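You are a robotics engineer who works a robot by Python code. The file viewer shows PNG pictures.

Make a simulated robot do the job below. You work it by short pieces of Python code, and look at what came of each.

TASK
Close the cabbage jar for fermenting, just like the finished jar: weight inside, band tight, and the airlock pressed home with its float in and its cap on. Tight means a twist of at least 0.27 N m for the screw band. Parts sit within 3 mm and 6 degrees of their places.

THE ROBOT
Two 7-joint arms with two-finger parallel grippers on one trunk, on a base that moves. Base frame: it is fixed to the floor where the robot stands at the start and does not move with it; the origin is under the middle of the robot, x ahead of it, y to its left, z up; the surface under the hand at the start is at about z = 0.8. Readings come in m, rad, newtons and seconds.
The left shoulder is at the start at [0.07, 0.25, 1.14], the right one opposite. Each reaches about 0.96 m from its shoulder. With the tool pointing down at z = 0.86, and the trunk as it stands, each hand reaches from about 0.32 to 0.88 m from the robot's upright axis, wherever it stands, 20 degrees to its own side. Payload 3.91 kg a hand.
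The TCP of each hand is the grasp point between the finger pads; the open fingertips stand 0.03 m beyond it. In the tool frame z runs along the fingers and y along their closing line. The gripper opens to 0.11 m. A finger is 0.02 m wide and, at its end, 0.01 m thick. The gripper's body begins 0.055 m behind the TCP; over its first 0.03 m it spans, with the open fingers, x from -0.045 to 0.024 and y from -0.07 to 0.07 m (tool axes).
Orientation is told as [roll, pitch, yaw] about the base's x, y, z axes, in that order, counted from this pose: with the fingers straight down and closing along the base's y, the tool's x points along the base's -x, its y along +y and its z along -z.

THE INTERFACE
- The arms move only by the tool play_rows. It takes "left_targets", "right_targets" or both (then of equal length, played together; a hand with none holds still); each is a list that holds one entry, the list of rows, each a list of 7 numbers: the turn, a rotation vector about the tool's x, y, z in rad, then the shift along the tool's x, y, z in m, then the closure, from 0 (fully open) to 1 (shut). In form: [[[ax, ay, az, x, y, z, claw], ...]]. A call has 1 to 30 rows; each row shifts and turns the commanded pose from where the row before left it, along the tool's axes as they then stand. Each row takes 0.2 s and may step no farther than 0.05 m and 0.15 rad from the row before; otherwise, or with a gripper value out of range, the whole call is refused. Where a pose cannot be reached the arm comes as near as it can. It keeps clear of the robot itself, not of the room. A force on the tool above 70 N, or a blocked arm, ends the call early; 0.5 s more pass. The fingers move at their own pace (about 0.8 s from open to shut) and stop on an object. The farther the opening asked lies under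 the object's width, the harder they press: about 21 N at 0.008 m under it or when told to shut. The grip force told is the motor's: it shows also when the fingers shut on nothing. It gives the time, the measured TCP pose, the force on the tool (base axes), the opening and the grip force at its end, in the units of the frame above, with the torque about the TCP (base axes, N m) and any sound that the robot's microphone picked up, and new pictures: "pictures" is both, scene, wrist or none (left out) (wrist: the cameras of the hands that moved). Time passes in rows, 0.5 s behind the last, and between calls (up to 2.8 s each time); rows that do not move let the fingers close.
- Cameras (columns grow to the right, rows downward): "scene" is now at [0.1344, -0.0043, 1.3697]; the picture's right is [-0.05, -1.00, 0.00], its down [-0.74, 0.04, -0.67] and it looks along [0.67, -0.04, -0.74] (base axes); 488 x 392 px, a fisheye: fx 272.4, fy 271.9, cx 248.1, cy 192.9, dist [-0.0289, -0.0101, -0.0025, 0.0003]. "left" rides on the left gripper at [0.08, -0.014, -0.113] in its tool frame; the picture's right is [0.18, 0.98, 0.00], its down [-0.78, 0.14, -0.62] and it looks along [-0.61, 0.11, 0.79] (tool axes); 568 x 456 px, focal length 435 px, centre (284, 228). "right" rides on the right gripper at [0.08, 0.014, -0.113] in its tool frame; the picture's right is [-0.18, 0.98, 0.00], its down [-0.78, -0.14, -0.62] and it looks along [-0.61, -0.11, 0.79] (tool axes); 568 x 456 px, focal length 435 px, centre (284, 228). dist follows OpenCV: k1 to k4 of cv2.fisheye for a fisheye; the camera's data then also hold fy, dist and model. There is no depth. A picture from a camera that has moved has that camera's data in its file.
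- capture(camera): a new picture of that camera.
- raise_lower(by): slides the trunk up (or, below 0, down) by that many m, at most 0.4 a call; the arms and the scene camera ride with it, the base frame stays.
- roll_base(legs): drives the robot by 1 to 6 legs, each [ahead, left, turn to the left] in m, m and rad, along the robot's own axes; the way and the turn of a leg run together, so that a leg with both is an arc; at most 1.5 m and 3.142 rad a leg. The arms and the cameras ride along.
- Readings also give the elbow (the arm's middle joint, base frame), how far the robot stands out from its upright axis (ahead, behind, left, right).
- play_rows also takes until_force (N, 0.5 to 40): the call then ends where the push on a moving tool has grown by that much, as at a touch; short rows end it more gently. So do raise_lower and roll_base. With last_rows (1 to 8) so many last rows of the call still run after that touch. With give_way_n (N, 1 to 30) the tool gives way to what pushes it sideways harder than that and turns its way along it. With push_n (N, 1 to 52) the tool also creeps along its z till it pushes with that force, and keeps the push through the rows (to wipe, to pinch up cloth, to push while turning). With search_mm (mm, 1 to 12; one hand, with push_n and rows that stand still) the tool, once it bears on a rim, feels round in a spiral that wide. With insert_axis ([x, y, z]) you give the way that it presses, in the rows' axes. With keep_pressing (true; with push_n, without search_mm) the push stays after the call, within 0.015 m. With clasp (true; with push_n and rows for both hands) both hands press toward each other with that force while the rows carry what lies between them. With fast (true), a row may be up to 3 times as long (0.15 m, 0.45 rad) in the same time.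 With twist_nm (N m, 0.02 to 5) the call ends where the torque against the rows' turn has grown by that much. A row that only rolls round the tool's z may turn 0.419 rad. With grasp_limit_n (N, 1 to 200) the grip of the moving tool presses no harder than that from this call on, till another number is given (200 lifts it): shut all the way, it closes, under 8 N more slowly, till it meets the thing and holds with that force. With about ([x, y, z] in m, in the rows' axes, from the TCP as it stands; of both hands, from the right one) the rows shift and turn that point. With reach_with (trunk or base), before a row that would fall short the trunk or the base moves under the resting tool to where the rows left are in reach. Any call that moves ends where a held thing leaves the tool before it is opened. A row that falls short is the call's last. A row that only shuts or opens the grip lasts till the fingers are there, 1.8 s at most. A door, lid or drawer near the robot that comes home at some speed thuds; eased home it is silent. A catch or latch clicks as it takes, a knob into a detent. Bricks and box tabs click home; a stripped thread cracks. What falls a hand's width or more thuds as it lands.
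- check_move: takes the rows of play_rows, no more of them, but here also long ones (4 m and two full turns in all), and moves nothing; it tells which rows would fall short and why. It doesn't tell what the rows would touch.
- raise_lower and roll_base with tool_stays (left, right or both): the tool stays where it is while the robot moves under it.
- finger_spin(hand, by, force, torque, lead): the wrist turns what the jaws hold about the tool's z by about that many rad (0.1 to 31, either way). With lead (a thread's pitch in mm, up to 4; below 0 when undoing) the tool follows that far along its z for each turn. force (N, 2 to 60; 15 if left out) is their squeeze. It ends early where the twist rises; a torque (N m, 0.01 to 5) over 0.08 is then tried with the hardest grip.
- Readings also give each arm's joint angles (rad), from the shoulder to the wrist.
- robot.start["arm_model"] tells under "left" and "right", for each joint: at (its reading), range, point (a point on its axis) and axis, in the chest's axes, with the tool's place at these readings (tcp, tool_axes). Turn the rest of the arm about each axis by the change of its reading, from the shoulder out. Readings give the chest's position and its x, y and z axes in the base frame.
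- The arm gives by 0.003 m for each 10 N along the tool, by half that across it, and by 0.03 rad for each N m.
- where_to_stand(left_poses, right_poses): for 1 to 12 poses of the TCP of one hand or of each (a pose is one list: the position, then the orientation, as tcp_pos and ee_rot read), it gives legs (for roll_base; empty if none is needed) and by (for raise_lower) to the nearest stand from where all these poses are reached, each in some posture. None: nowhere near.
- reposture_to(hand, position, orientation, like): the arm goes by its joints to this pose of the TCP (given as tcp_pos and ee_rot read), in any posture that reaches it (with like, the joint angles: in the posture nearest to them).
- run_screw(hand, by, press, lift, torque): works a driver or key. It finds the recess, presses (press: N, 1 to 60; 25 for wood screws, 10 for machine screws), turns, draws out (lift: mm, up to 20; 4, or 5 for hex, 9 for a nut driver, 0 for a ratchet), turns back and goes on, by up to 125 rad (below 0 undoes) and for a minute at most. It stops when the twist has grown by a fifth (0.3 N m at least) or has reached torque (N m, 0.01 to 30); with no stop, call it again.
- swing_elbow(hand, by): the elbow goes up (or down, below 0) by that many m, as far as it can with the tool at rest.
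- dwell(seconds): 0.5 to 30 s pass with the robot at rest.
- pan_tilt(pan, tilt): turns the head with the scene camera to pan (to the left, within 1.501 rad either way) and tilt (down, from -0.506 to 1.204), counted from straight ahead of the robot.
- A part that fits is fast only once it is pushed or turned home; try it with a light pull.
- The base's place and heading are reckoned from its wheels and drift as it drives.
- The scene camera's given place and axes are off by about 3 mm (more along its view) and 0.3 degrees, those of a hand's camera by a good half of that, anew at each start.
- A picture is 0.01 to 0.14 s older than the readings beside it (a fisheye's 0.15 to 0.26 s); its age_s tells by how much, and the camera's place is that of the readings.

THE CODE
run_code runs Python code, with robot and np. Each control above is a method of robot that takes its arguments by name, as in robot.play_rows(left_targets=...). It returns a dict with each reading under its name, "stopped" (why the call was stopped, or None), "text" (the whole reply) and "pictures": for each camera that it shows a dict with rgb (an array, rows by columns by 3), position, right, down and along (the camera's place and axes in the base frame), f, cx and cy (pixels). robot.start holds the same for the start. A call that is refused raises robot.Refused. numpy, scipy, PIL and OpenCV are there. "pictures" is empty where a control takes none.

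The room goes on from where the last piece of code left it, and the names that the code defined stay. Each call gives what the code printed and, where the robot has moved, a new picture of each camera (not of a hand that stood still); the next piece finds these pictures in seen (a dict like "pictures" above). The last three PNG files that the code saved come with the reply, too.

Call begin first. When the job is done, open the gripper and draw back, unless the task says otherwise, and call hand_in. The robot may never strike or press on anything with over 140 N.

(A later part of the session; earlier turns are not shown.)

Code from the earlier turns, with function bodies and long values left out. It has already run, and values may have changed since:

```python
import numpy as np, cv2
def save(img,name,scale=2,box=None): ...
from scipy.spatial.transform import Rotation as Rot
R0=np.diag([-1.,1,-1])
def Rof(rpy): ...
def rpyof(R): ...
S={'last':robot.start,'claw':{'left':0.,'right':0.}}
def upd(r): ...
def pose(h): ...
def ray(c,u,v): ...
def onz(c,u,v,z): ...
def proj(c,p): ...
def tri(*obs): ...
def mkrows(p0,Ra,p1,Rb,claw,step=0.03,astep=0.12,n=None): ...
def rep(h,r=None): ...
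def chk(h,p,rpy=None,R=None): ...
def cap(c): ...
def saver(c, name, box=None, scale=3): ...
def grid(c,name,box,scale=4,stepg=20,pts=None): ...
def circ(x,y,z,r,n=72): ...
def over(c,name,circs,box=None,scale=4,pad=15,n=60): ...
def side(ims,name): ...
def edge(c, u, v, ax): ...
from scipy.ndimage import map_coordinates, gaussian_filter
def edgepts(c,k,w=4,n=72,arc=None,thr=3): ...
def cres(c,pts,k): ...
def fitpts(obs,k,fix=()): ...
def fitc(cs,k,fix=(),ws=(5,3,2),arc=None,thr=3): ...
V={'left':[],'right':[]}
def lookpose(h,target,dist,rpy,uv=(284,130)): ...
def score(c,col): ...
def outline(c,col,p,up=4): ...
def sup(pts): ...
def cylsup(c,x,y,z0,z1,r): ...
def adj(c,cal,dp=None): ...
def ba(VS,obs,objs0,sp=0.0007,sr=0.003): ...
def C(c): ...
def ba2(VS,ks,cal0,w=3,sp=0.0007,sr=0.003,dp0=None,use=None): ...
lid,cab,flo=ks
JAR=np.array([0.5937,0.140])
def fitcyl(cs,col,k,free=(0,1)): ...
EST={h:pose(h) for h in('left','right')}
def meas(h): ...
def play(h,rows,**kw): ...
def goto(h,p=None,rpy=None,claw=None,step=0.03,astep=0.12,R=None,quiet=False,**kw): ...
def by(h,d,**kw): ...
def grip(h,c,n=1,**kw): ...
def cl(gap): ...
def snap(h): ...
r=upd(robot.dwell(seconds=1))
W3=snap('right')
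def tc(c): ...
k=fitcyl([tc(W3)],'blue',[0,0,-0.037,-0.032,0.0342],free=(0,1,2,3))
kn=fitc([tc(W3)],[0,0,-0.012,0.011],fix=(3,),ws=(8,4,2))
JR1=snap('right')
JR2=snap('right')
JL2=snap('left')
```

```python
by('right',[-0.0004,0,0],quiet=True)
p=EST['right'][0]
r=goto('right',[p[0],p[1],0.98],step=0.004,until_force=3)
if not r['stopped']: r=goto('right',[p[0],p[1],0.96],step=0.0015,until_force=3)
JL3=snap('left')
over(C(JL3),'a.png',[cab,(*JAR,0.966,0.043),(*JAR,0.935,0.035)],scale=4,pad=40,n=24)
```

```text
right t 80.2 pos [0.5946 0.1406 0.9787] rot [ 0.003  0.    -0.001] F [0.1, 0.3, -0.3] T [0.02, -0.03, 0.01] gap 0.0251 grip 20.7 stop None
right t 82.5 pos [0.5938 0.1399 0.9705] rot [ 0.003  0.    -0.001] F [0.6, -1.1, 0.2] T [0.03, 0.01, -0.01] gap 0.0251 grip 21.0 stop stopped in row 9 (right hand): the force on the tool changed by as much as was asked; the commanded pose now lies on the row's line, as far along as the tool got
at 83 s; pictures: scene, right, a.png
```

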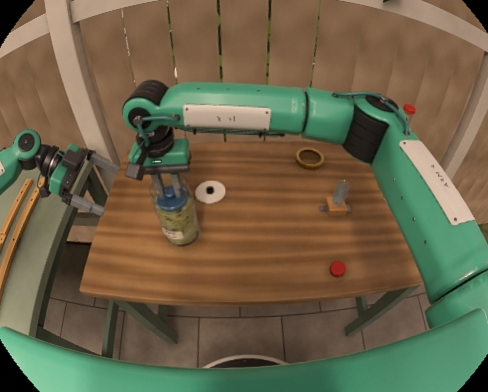

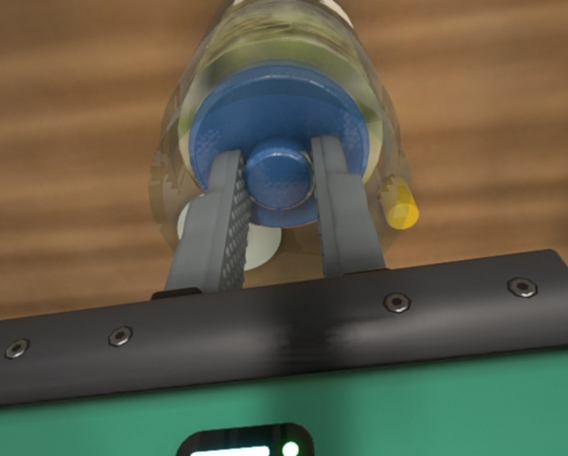

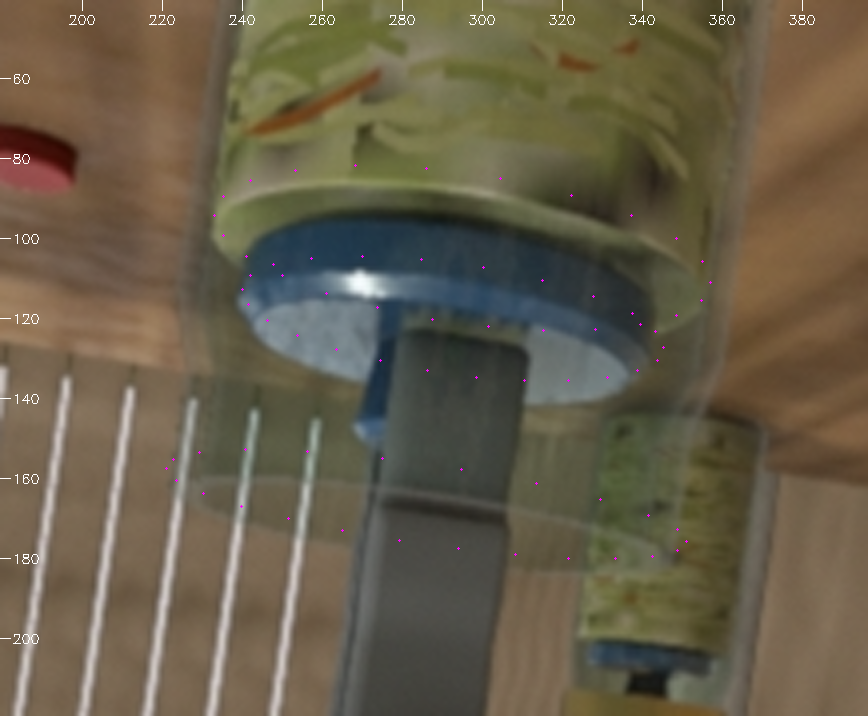

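```python
grip('right',cl(0.034))
by('right',[0,0,0.08],step=0.015,until_force=5)
goto('right',[0.56,0.135,1.06],[0,0,0]); JR3=snap('right'); JL4=snap('left')
side([over(C(JR3),None,[cab,(*JAR,0.966,0.043),(*JAR,0.936,0.035)],scale=4,pad=20,n=24),over(C(JL4),None,[cab,(*JAR,0.966,0.043),(*JAR,0.935,0.035)],scale=4,pad=40,n=24)],'a.png')
for yaw in(-3.62,2.66,1.0,-2.05):
    print(yaw); 
    print(robot.where_to_stand(right_poses=[[0.725,0.0727,0.835,0,0,yaw]])['text'])
```

```text
right t 83.1 pos [0.5939 0.14   0.9705] rot [ 0.001  0.002 -0.001] F [0.4, 0.6, -1.1] T [-0.01, -0.01, 0.01] gap 0.0337 grip 0.0 stop None
   >> left_mean force: [0.02, 0.08, 0.19]
   >> right_mean force: [-0.32, 0.03, 0.09]
right t 86.7 pos [0.5962 0.139  1.0516] rot [ 0.001  0.002 -0.001] F [-1.2, -0.3, 0.1] T [0.01, 0.03, 0.01] gap 0.0337 grip 0.1 stop None
right t 87.6 pos [0.5599 0.135  1.0604] rot [ 0.001  0.    -0.001] F [-0.5, 0.1, 0.0] T [0.0, -0.03, 0.0] gap 0.0337 grip 0.0 stop None
-3.62
legs: [[0.075, 0.0, 0.0]]
by: 0.0
2.66
legs: [[0.075, 0.0, 0.0]]
by: 0.0
1.0
legs: [[0.075, 0.0, 0.0]]
by: 0.0
-2.05
legs: [[0.075, 0.0, 0.0]]
by: 0.0
at 88 s; pictures: scene, right, a.png
```

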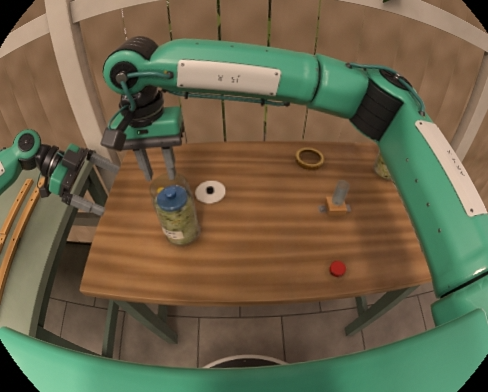

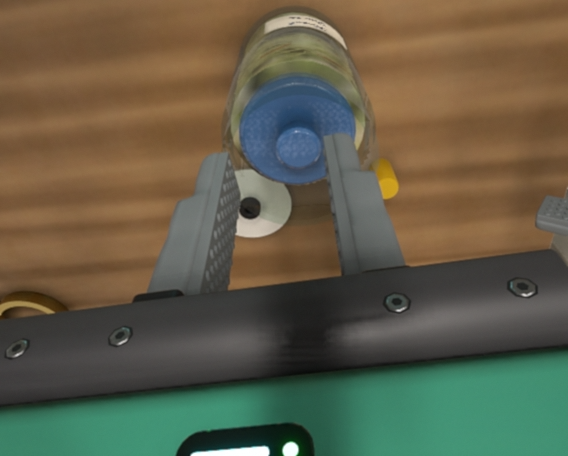

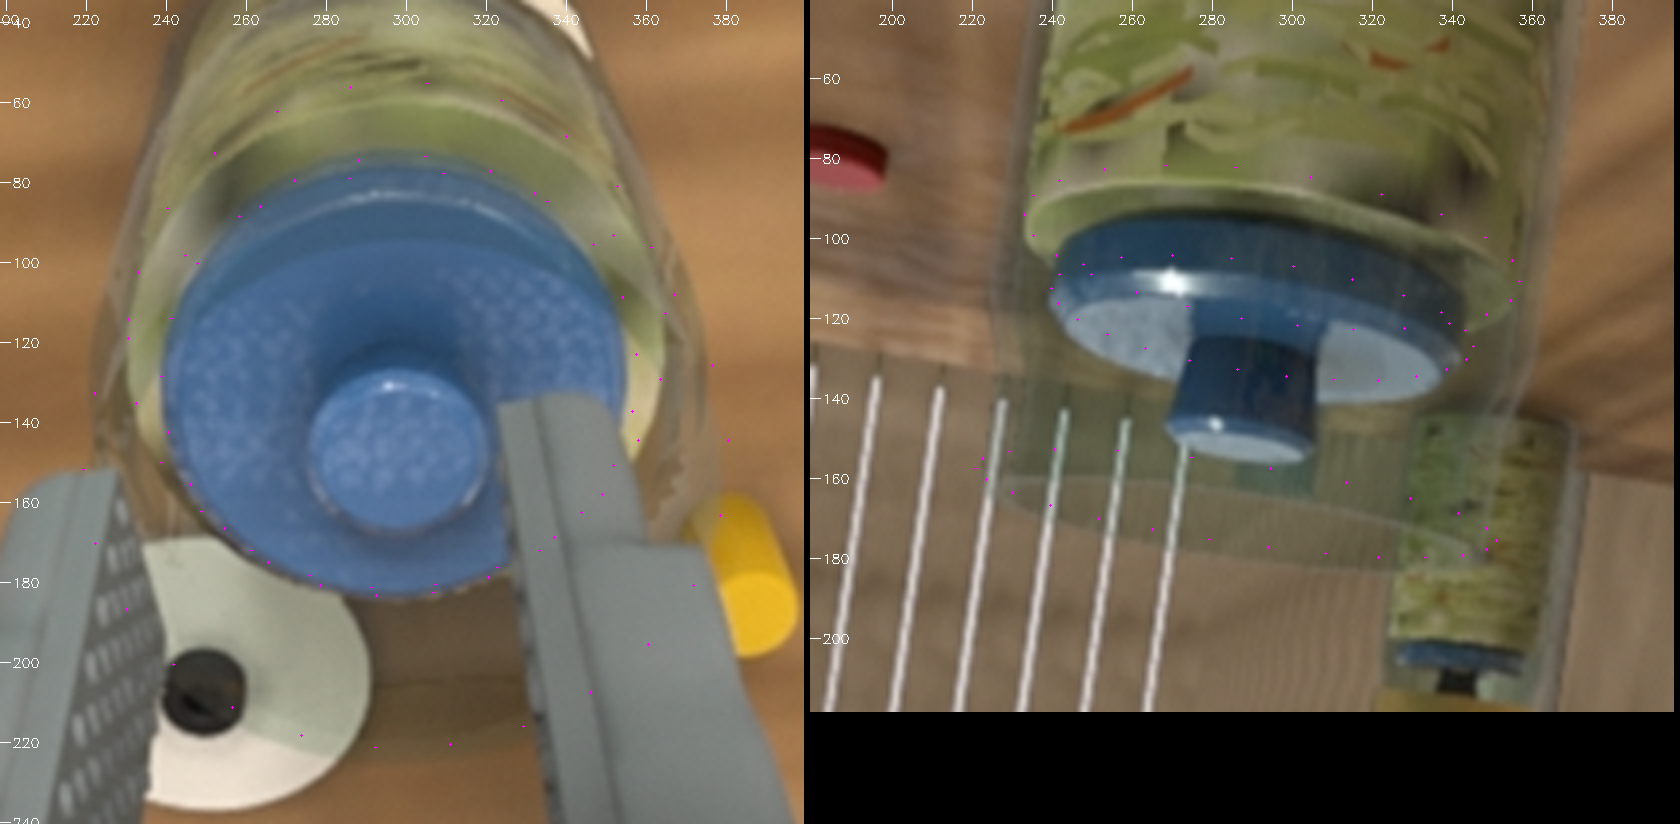

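```python
def chkpath(h,poses):
    p0,Ra=EST[h]; rows=[]
    for p,rpy in poses:
        Rb=Rof(rpy); rows+=mkrows(p0,Ra,np.array(p,float),Rb,S['claw'][h],n=1); p0,Ra=np.array(p,float),Rb
    print(robot.check_move(**{h+'_targets':[rows]})['text'])
for yaw in(-3.62,-3.14):
    chkpath('right',[([0.68,0.02,1.06],[0,0,-1.2]),([0.725,0.0727,1.04],[0,0,-2.4]),([0.725,0.0727,1.04],[0,0,yaw]),([0.725,0.0727,0.835],[0,0,yaw]),([0.725,0.0727,1.04],[0,0,yaw]),([*JAR,1.04],[0,0,yaw]),([*JAR,0.99],[0,0,yaw])])
```

```text
every row is in reach
every row is in reach
at 88 s; pictures: scene
```

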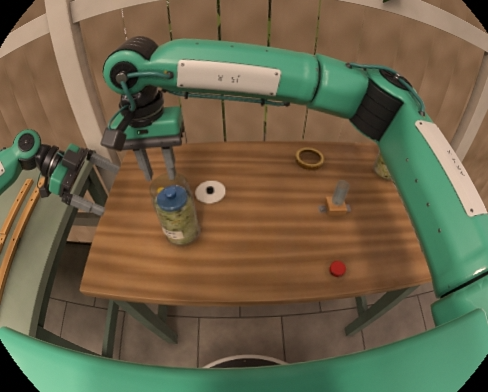

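```python
goto('right',[0.68,0.02,1.06],[0,0,-1.2],claw=cl(0.045),step=0.04,astep=0.14)
goto('right',[0.73,0.06,1.05],[0,0,-2.4],step=0.04,astep=0.14)
goto('right',[0.76,0.05,1.03],[0,0,-3.62],step=0.04,astep=0.14); D1=snap('right')
goto('right',[0.725,0.0727,0.90],[0,0,-3.62],step=0.02,until_force=8); D2=snap('right')
k1=fitc([C(D1)],lid,fix=(2,3),ws=(6,3))
k2=fitc([C(D2)],lid,fix=(2,3),ws=(6,3))
k3=fitc([C(D1),C(D2)],lid,ws=(6,3))
side([over(C(D1),None,[k1]),over(C(D2),None,[k2,(k2[0],k2[1],0.816,0.011)])],'a.png')
```

```text
right t 89.9 pos [0.6794 0.0197 1.0609] rot [-0.001 -0.006 -1.201] F [-1.0, 0.0, 0.3] T [0.0, 0.0, -0.01] gap 0.0448 grip 0.1 stop None
right t 92.3 pos [0.7294 0.0627 1.0481] rot [ 0.001  0.    -2.401] F [-0.7, -0.1, -0.9] T [0.03, 0.03, 0.05] gap 0.0448 grip 0.0 stop None
right t 94.6 pos [0.7603 0.0512 1.0319] rot [ 0.005 -0.005  2.664] F [-0.3, -0.3, 0.5] T [0.01, 0.01, 0.02] gap 0.0448 grip 0.1 stop None
right t 101.0 pos [0.7264 0.0699 0.8997] rot [0.    0.003 2.665] F [0.2, 0.2, 0.2] T [0.01, -0.01, 0.04] gap 0.0448 grip 0.0 stop None
fit [0.7246 0.072  0.8039 0.0426] med px 0.03 [72]
fit [0.7245 0.0723 0.8039 0.0426] med px 0.25 [69]
fit [0.7244 0.0724 0.8031 0.0426] med px 0.22 [72, 69]
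at 101 s; pictures: scene, right, a.png
```

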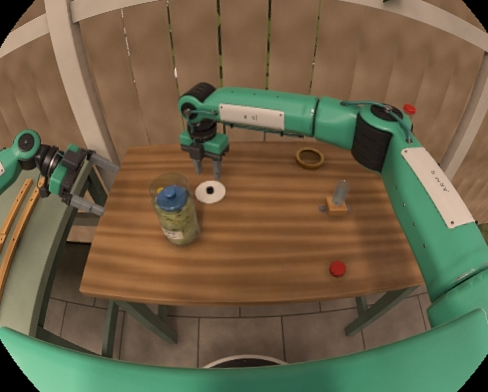

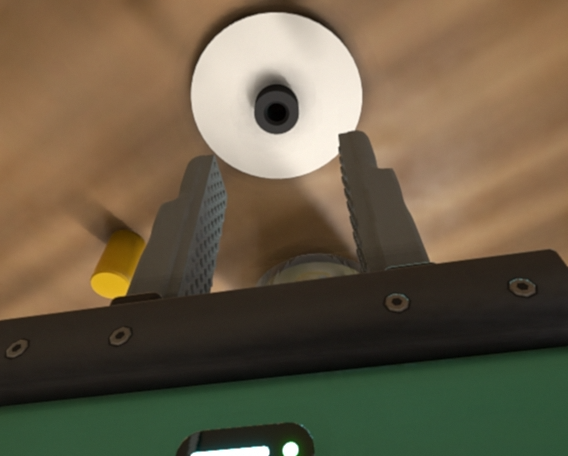

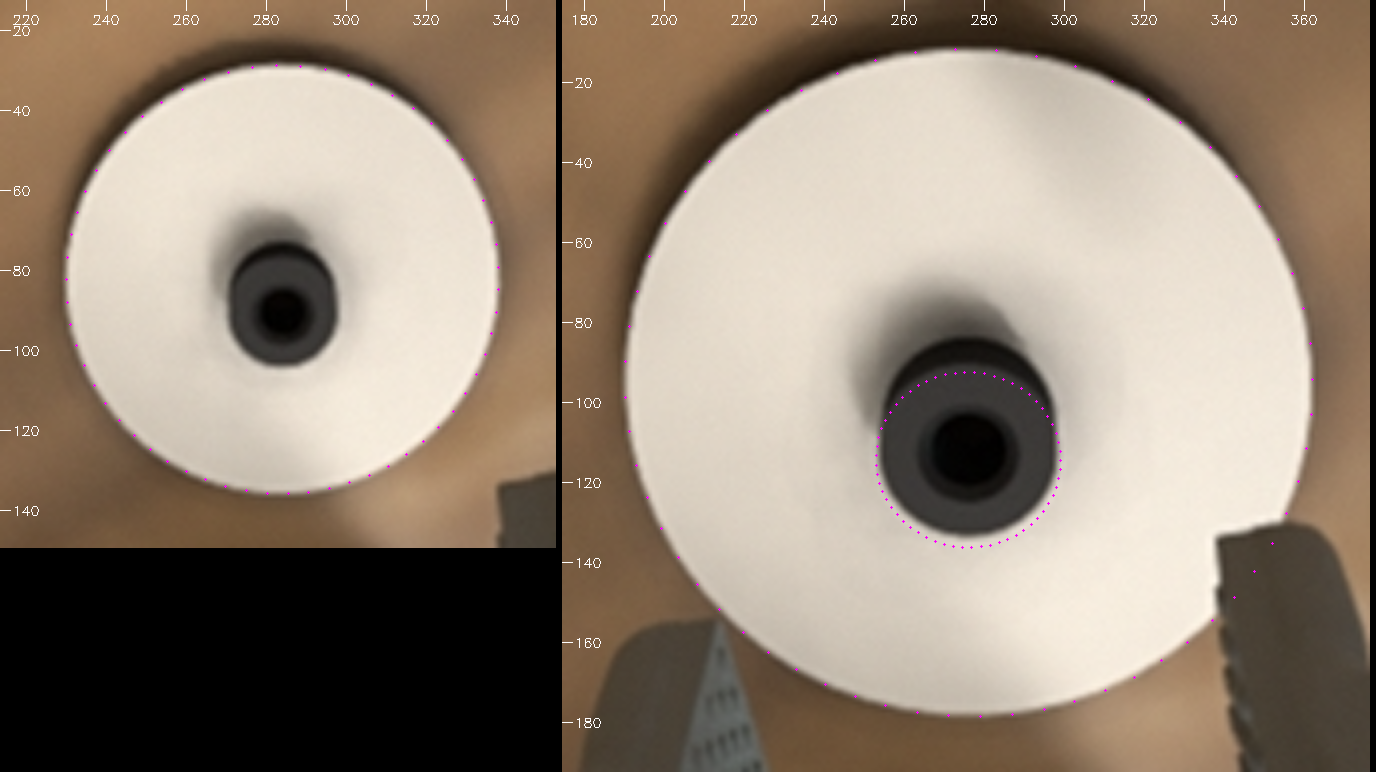

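```python
goto('right',[0.7247,0.0725,0.852],[0,0,-3.62],claw=cl(0.036),step=0.012,until_force=8)
E0=EST['right']
r=goto('right',[0.7247,0.0725,0.825],[0,0,-3.62],step=0.0015,until_force=3)
D3=snap('right')
k=fitc([tc(D3)],[0,0,-0.030,0.0426],fix=(3,),ws=(8,4,2))
over(tc(D3),'a.png',[k,(k[0],k[1],k[2]+0.011,0.0105)])
```

```text
right t 103.4 pos [0.7254 0.071  0.8531] rot [0.002 0.003 2.665] F [0.2, -0.4, -0.2] T [-0.02, 0.02, 0.03] gap 0.036 grip 0.1 stop None
right t 106.8 pos [0.7245 0.0725 0.8358] rot [0.    0.003 2.665] F [0.4, 0.2, -0.2] T [-0.02, 0.0, -0.04] gap 0.036 grip 0.3 stop stopped in row 14 (right hand): the force on the tool changed by as much as was asked; the commanded pose now lies on the row's line, as far along as the tool got
fit [ 0.0005 -0.0004 -0.0327  0.0426] med px 0.21 [61]
at 107 s; pictures: scene, right, a.png
```

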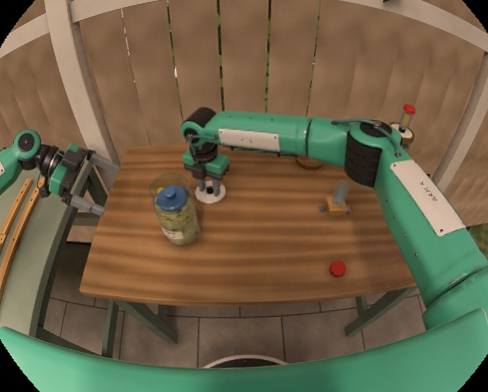

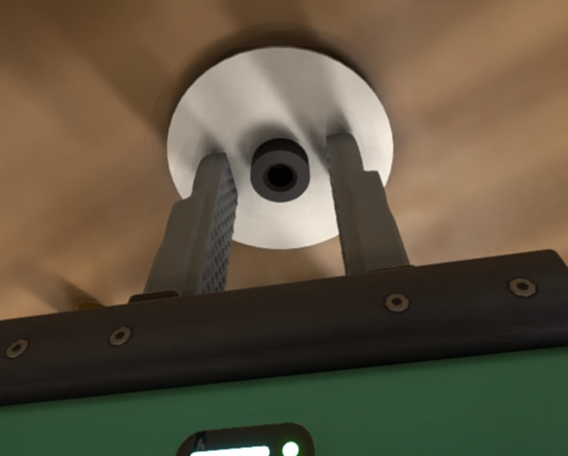

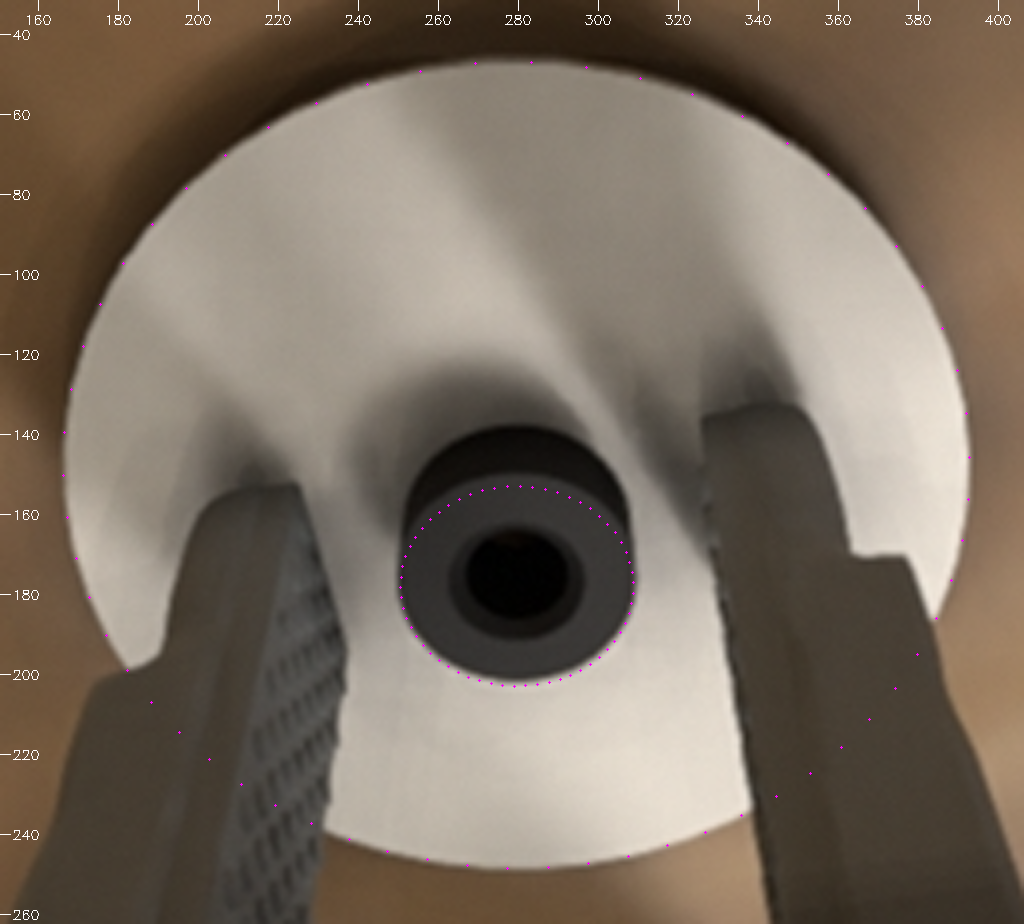

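```python
by('right',[0,0,0.0005],quiet=True)
grip('right',cl(0.025))
grip('right',1.0)
by('right',[0,0,0.02],step=0.007)
D4=snap('right')
k=fitc([tc(D4)],[0,0,-0.032,0.0426],fix=(3,),ws=(8,4,2))
r=goto('right',[0.7247,0.0725,1.02],[0,0,-3.62],step=0.02,until_force=8)
D5=snap('right'); DL5=snap('left')
kl=fitc([tc(D5)],[0,0,-0.032,0.0426],fix=(3,),ws=(8,4,2))
grid(DL5,'a.png',(300,100,560,300),4)
```

```text
right t 107.6 pos [0.7245 0.0724 0.8358] rot [0.002 0.003 2.665] F [0.0, -0.5, 1.4] T [0.0, -0.04, 0.03] gap 0.025 grip 0.1 stop None
   >> left_mean force: [-0.03, 0.15, -0.13]
   >> right_mean force: [0.23, -0.03, 0.41]
right t 108.2 pos [0.7246 0.0725 0.836 ] rot [0.004 0.002 2.665] F [-0.1, 0.0, 0.4] T [-0.01, 0.01, 0.04] gap 0.0208 grip 20.8 stop None
   >> left_mean force: [-0.06, 0.08, 0.33]
   >> right_mean force: [0.04, 0.11, 0.52]
right t 109.2 pos [0.7241 0.0735 0.8545] rot [0.004 0.002 2.665] F [-0.3, -0.1, 0.0] T [0.0, -0.01, 0.03] gap 0.0208 grip 21.3 stop None
fit [ 0.0019 -0.     -0.0315  0.0426] med px 0.27 [59]
right t 116.2 pos [0.7258 0.0713 1.0224] rot [-0.004 -0.003  2.666] F [0.8, -0.1, -0.1] T [-0.01, 0.01, -0.01] gap 0.0208 grip 20.7 stop None
fit [ 0.0028 -0.001  -0.035   0.0426] med px 0.05 [60]
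at 116 s; pictures: scene, right, a.png
```

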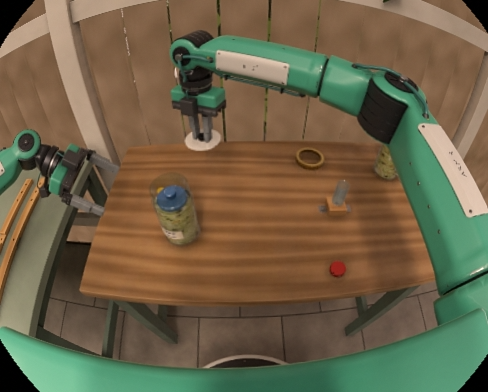

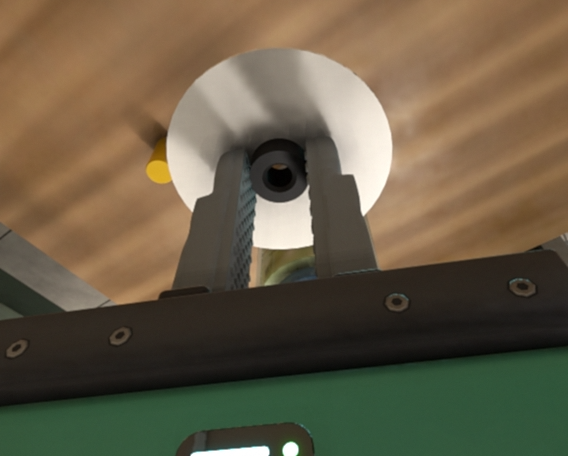

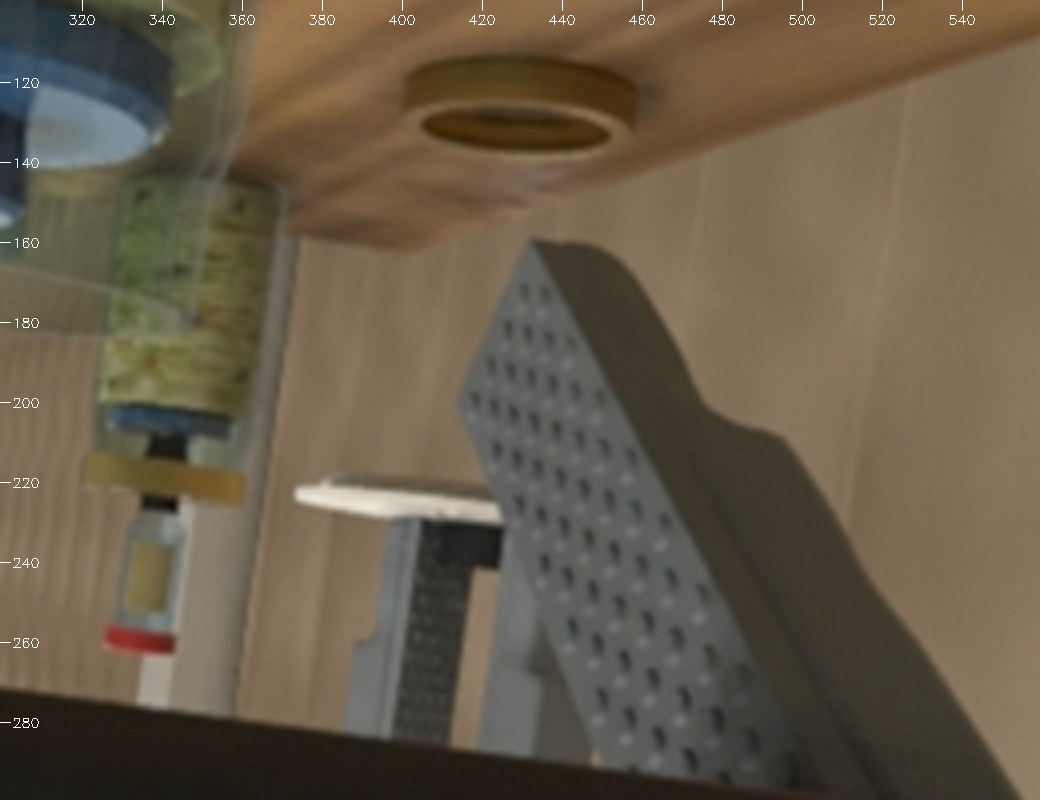

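```python
def camtool(c):
    A=np.stack([c['right'],c['down'],c['along']],1); return c['R'].T@(c['position']-c['tcp']),Rot.from_matrix(c['R'].T@A).as_rotvec()
NOM={}
for h in V:
    a=np.array([np.concatenate(camtool(c)) for c in V[h]]); m=np.median(a,0); print(h,m,a.std(0)); NOM[h]=(m[:3],Rot.from_rotvec(m[3:]).as_matrix())
def fixpose(c):
    t,Q=NOM[c['hand']]; A=np.stack([c['right'],c['down'],c['along']],1); R=Rot.from_matrix(A@Q.T).as_matrix(); c['R']=R; c['tcp']=c['position']-R@t; return c
def snap(h):
    r=robot.capture(camera=h); c=dict(r['pictures'][h]); c['hand']=h; c['est']=EST[h]; fixpose(c); V[h].append(c); return c
for c in (D3,D4,D5,W3):
    t0=c['tcp'].copy(); fixpose(c); print(c['tcp']-t0)
for c in (D3,D4,D5): kl=fitc([tc(c)],[0,0,-0.032,0.0426],fix=(3,),ws=(8,4,2))
k=fitcyl([tc(W3)],'blue',[0,0,-0.037,-0.032,0.0342],free=(0,1,2,3))
```

```text
left [ 0.0793 -0.0149 -0.1132 -0.5507 -0.4612  1.3358] [0.0008 0.0009 0.001  0.0011 0.0012 0.0015]
right [ 0.0792  0.0144 -0.1137 -0.4817 -0.578   1.6776] [0.001  0.001  0.0008 0.0016 0.0013 0.0013]
[ 0.0014 -0.0001  0.0002]
[-0.0002 -0.      0.0016]
[-0.0004  0.0011 -0.0018]
[-0.0004  0.0009 -0.0002]
fit [ 0.0017  0.0001 -0.033   0.0426] med px 0.22 [61]
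fit [ 0.0017 -0.0002 -0.0331  0.0426] med px 0.28 [60]
fit [ 0.0019 -0.0002 -0.0332  0.0426] med px 0.03 [60]
cyl [-0.0008  0.0001 -0.041  -0.0347  0.0342] 0.3383059024695374 1
at 116 s; pictures: none, as the robot has not moved
```

```python
goto('right',[0.69,0.05,1.05],[0,0,-2.4],step=0.03,astep=0.14,quiet=True)
goto('right',[0.64,0.07,1.05],[0,0,-1.2],step=0.03,astep=0.14,quiet=True)
goto('right',[0.58,0.12,1.05],[0,0,0],step=0.03,astep=0.14)
goto('right',[JAR[0]-0.0018,JAR[1],1.012],[0,0,0],step=0.01,until_force=4)
D6=snap('right'); DL6=snap('left')
kl=fitc([tc(D6)],[0,0,-0.032,0.0426],fix=(3,),ws=(8,4,2))
cab[2]=0.926
side([over(C(D6),None,[cab,(*JAR,0.801,0.046),(*JAR,0.98,0.0426)],scale=3,pad=40,n=24),over(C(DL6),None,[cab,(*JAR,0.968,0.0426),(*JAR,0.98,0.0426)],scale=5,pad=25,n=24)],'a.png')
```

```text
right t 122.9 pos [0.5796 0.1185 1.049 ] rot [0.005 0.002 0.004] F [0.3, 0.8, 0.0] T [-0.04, 0.04, 0.02] gap 0.0208 grip 20.4 stop None
right t 125.1 pos [0.5929 0.139  1.0103] rot [ 0.001 -0.005  0.002] F [0.3, 0.4, 0.7] T [-0.01, 0.01, 0.03] gap 0.0208 grip 20.7 stop None
fit [ 0.0017 -0.0001 -0.033   0.0426] med px 0.25 [61]
at 125 s; pictures: scene, right, a.png
```

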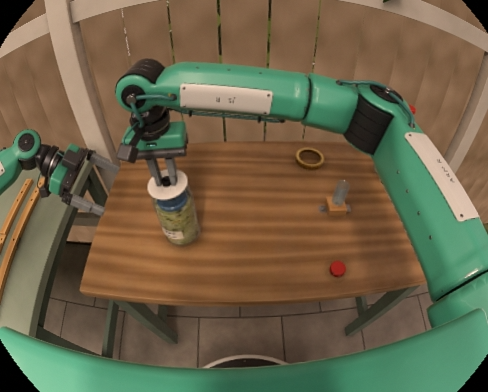

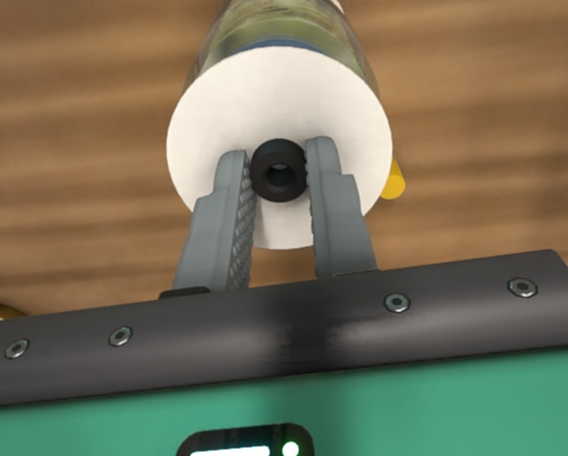

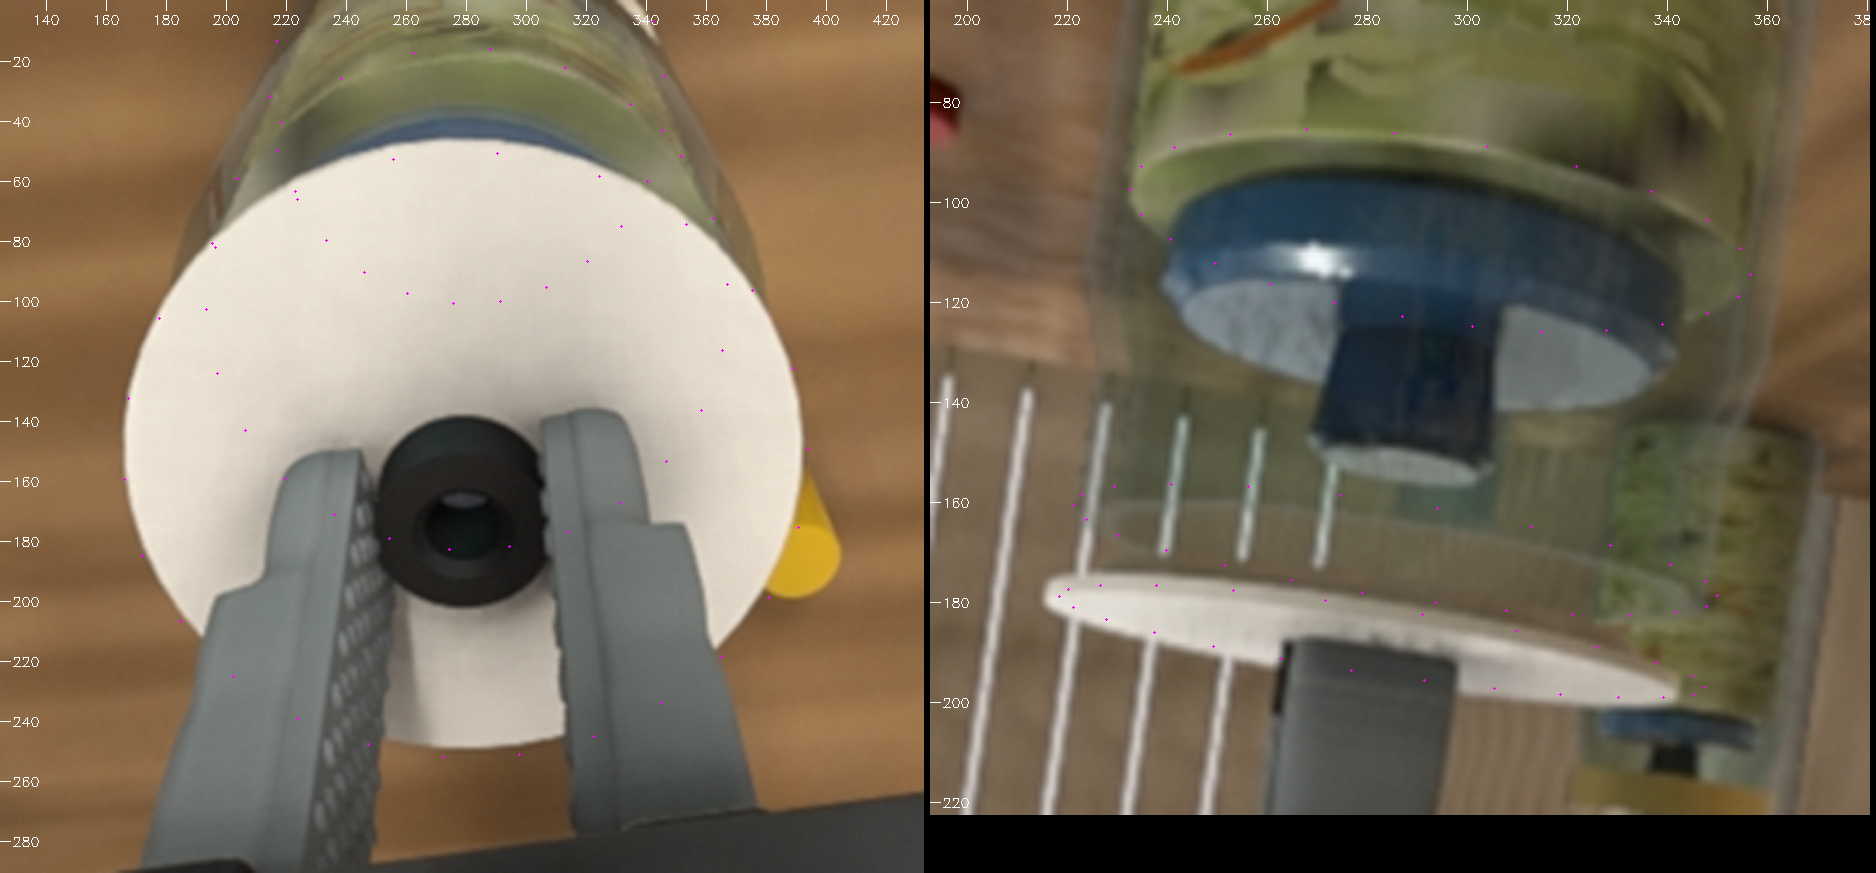

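```python
def relx(c,z,r):
    c=C(c)
    a=fitc([c],cab,fix=(1,3),ws=(4,2),arc=(0,110))
    b=fitc([c],[*JAR,z,r],fix=(1,3),ws=(5,3,2))
    print('dx',b[0]-a[0]); return a,b
relx(DL6,0.98,0.0426)
by('right',[0.0013,0,-0.005],step=0.002,until_force=3)
D7=snap('right'); DL7=snap('left')
a,b=relx(DL7,0.975,0.0426)
k=fitc([C(D7)],cab,fix=(2,3),ws=(4,2),arc=(0,60)); k2=fitc([C(D7)],[*JAR,0.973,0.0426],fix=(3,),ws=(6,3,2))
side([over(C(D7),None,[k,k2],scale=3,pad=40,n=24),over(C(DL7),None,[a,b],scale=5,pad=25,n=24)],'a.png')
```

```text
fit [0.5937 0.14   0.927  0.041 ] med px 0.32 [44]
fit [0.5919 0.14   0.9813 0.0426] med px 0.29 [72]
dx -0.0018357861385475127
right t 126.1 pos [0.5927 0.1398 1.0084] rot [ 0.001 -0.005  0.002] F [0.7, -0.2, -1.2] T [0.01, 0.0, 0.01] gap 0.0208 grip 20.6 stop None
fit [0.5938 0.14   0.9269 0.041 ] med px 0.31 [43]
fit [0.5914 0.14   0.9773 0.0426] med px 0.36 [72]
dx -0.0023706102449591038
fit [0.5932 0.141  0.926  0.041 ] med px 0.43 [23]
fit [0.5947 0.1395 0.9747 0.0426] med px 0.45 [61]
at 126 s; pictures: scene, right, a.png
```

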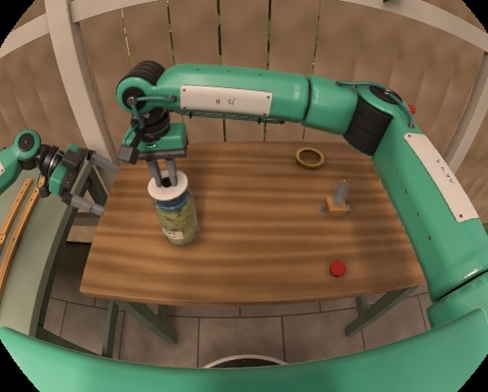

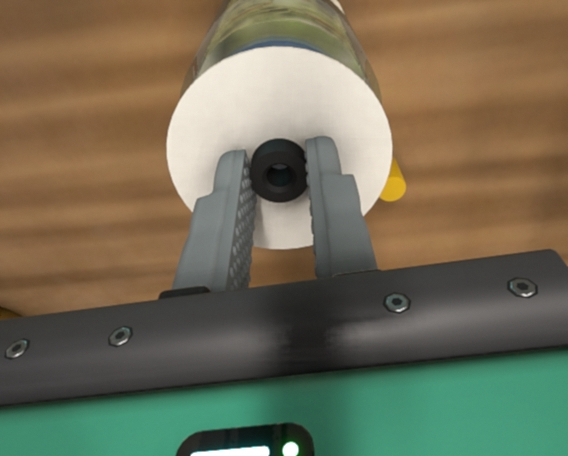

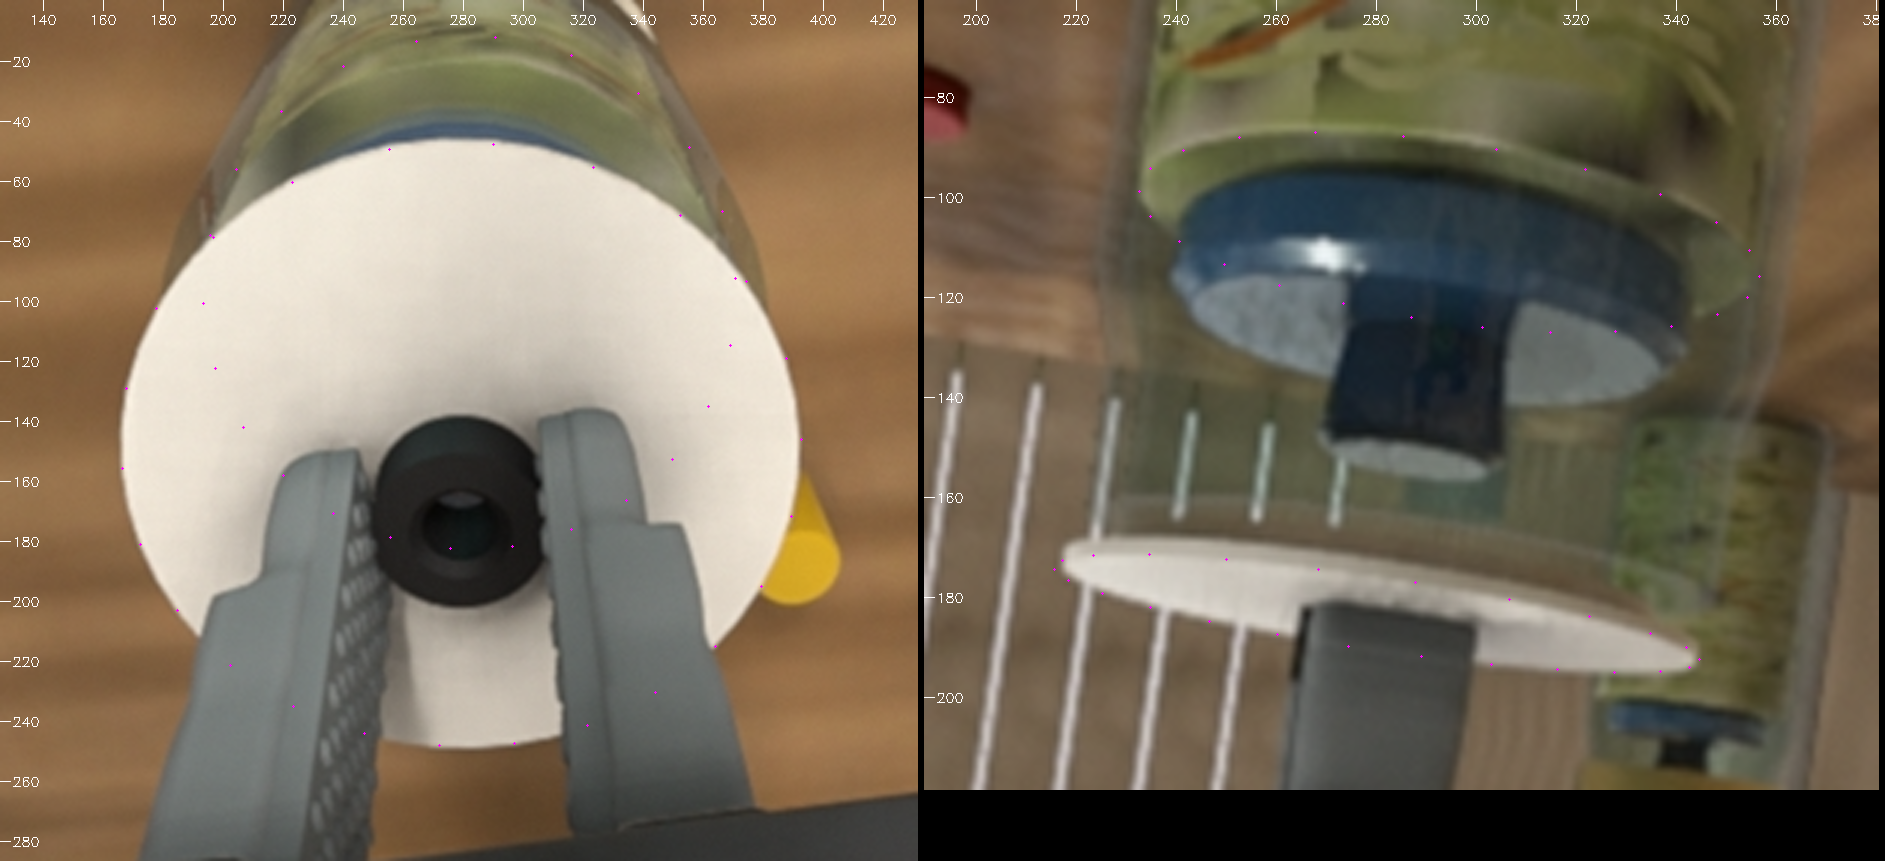

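```python
def rect(c,ax,z0,z1,w=0.06,res=0.00016,marks=(),gain=1.0):
    c=C(c); ax=np.array(ax[:2],float); f=ax-c['position'][:2]; f/=np.linalg.norm(f); s=np.array([f[1],-f[0]])
    us=np.arange(-w,w+res/2,res); zs=np.arange(z1,z0,-res); U,Z=np.meshgrid(us,zs)
    Pw=np.stack([ax[0]+U*s[0],ax[1]+U*s[1],Z],-1).reshape(-1,3); q=proj(c,Pw).reshape(*U.shape,2).astype(np.float32)
    raw=cv2.remap(c['rgb'],q[...,0],q[...,1],cv2.INTER_CUBIC); im=np.clip(raw*gain,0,255).astype(np.uint8)
    for m in np.arange(-round(w*100),round(w*100)+1)/100:
        X=int(round((m+w)/res)); cv2.line(im,(X,0),(X,10),(255,255,255),1); cv2.putText(im,'%d'%round(m*1000),(X-10,24),0,0.4,(255,255,255),1)
    for z in np.arange(np.ceil(z0*100),z1*100)/100:
        Y=int(round((z1-z)/res)); cv2.line(im,(0,Y),(10,Y),(255,255,255),1); cv2.putText(im,'%.2f'%z,(12,Y+4),0,0.4,(255,255,255),1)
    for m in marks:
        for sg in(-1,1):
            X=int(round((sg*m+w)/res)); im[30::6,X]=(255,0,255)
    cv2.putText(im,'right=(%.2f,%.2f)'%tuple(s),(60,im.shape[0]-8),0,0.5,(255,255,0),1)
    S['rect']=(raw,us,zs,s)
    return im
def prof(z,r,dz=0.0005,win=0.003):
    raw,us,zs,s=S['rect']; a=raw[np.abs(zs-z)<=dz].astype(float).mean(0); a=gaussian_filter(a,(2,0)); g=np.linalg.norm(np.gradient(a,axis=0),axis=1); o=[]
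    for sg in(-1,1):
        m=np.abs(us-sg*r)<win; o.append(us[m][g[m].argmax()])
    return 'z %.4f mid %.2f half %.2f'%(z,500*(o[0]+o[1]),500*(o[1]-o[0]))
i1=rect(DL7,JAR,0.89,1.0,marks=(0.0426,0.047),gain=1.3)
for z,r in[(0.977,0.0426),(0.9265,0.041),(0.937,0.035),(0.91,0.047),(0.94,0.047),(0.958,0.043),(0.964,0.043)]: print(prof(z,r))
i2=rect(D7,JAR,0.89,1.0,marks=(0.0426,0.047))
side([i1,i2],'a.png')
```

```text
z 0.9770 mid 1.84 half 42.16
z 0.9265 mid 0.24 half 40.72
z 0.9370 mid 0.88 half 34.48
z 0.9100 mid -0.88 half 44.88
z 0.9400 mid 0.64 half 45.12
z 0.9580 mid -0.56 half 41.68
z 0.9640 mid -1.04 half 41.04
at 126 s; pictures: a.png
```

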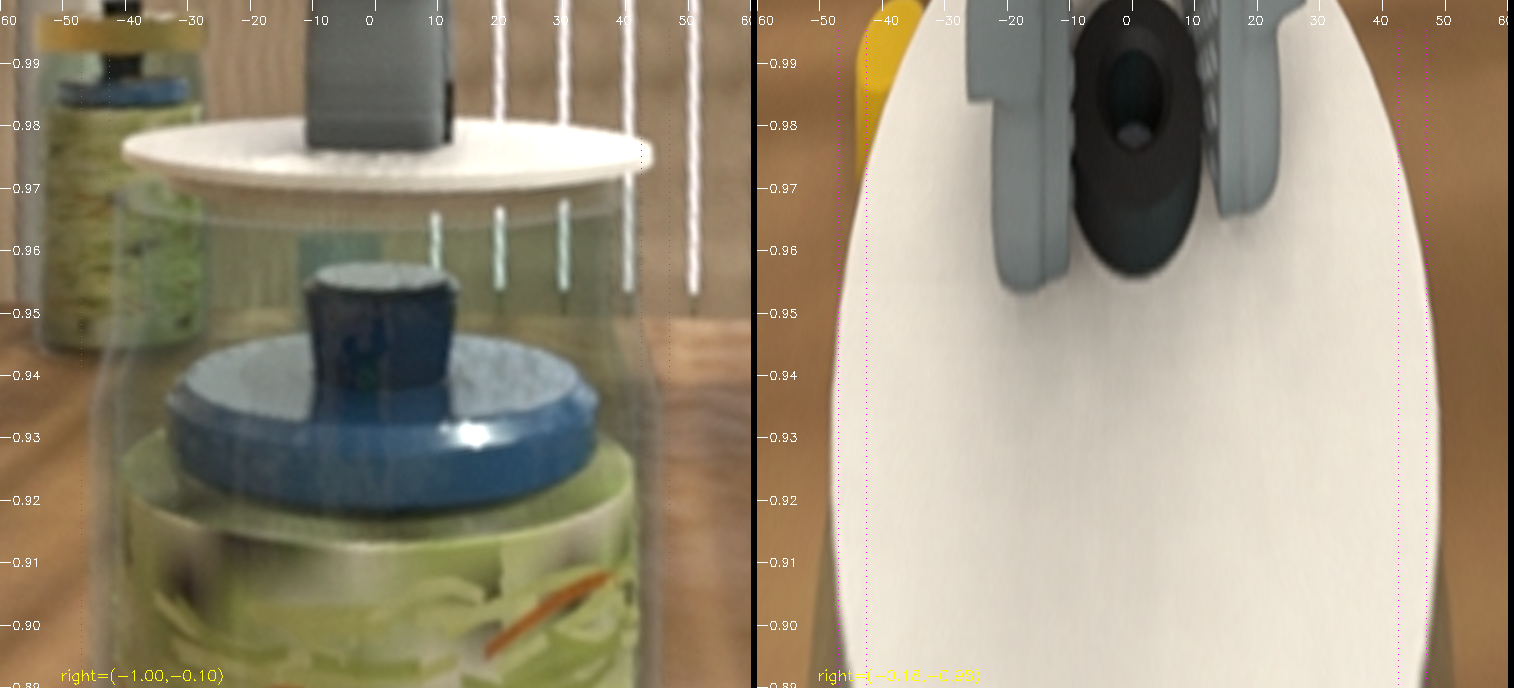

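```python
by('right',[0.0015,0,0],quiet=True)
r=by('right',[0,0,-0.014],step=0.001,until_force=3)
D8=snap('right'); DL8=snap('left')
i1=rect(DL8,JAR,0.89,1.0,marks=(0.0426,0.047),gain=1.3)
for z,r in[(0.970,0.0426),(0.9265,0.041),(0.937,0.035)]: print(prof(z,r))
i2=rect(D8,JAR,0.80,1.0,marks=(0.0426,0.047),res=0.00025)
side([i1,i2],'a.png')
```

```text
right t 129.2 pos [0.5945 0.139  1.0024] rot [ 0.001 -0.005  0.002] F [0.7, 0.7, 0.0] T [0.03, 0.01, 0.02] gap 0.0208 grip 20.8 stop stopped in row 10 (right hand): the force on the tool changed by as much as was asked; the commanded pose now lies on the row's line, as far along as the tool got
z 0.9700 mid 0.72 half 42.32
z 0.9265 mid -0.96 half 41.92
z 0.9370 mid 0.96 half 34.40
at 129 s; pictures: scene, right, a.png
```

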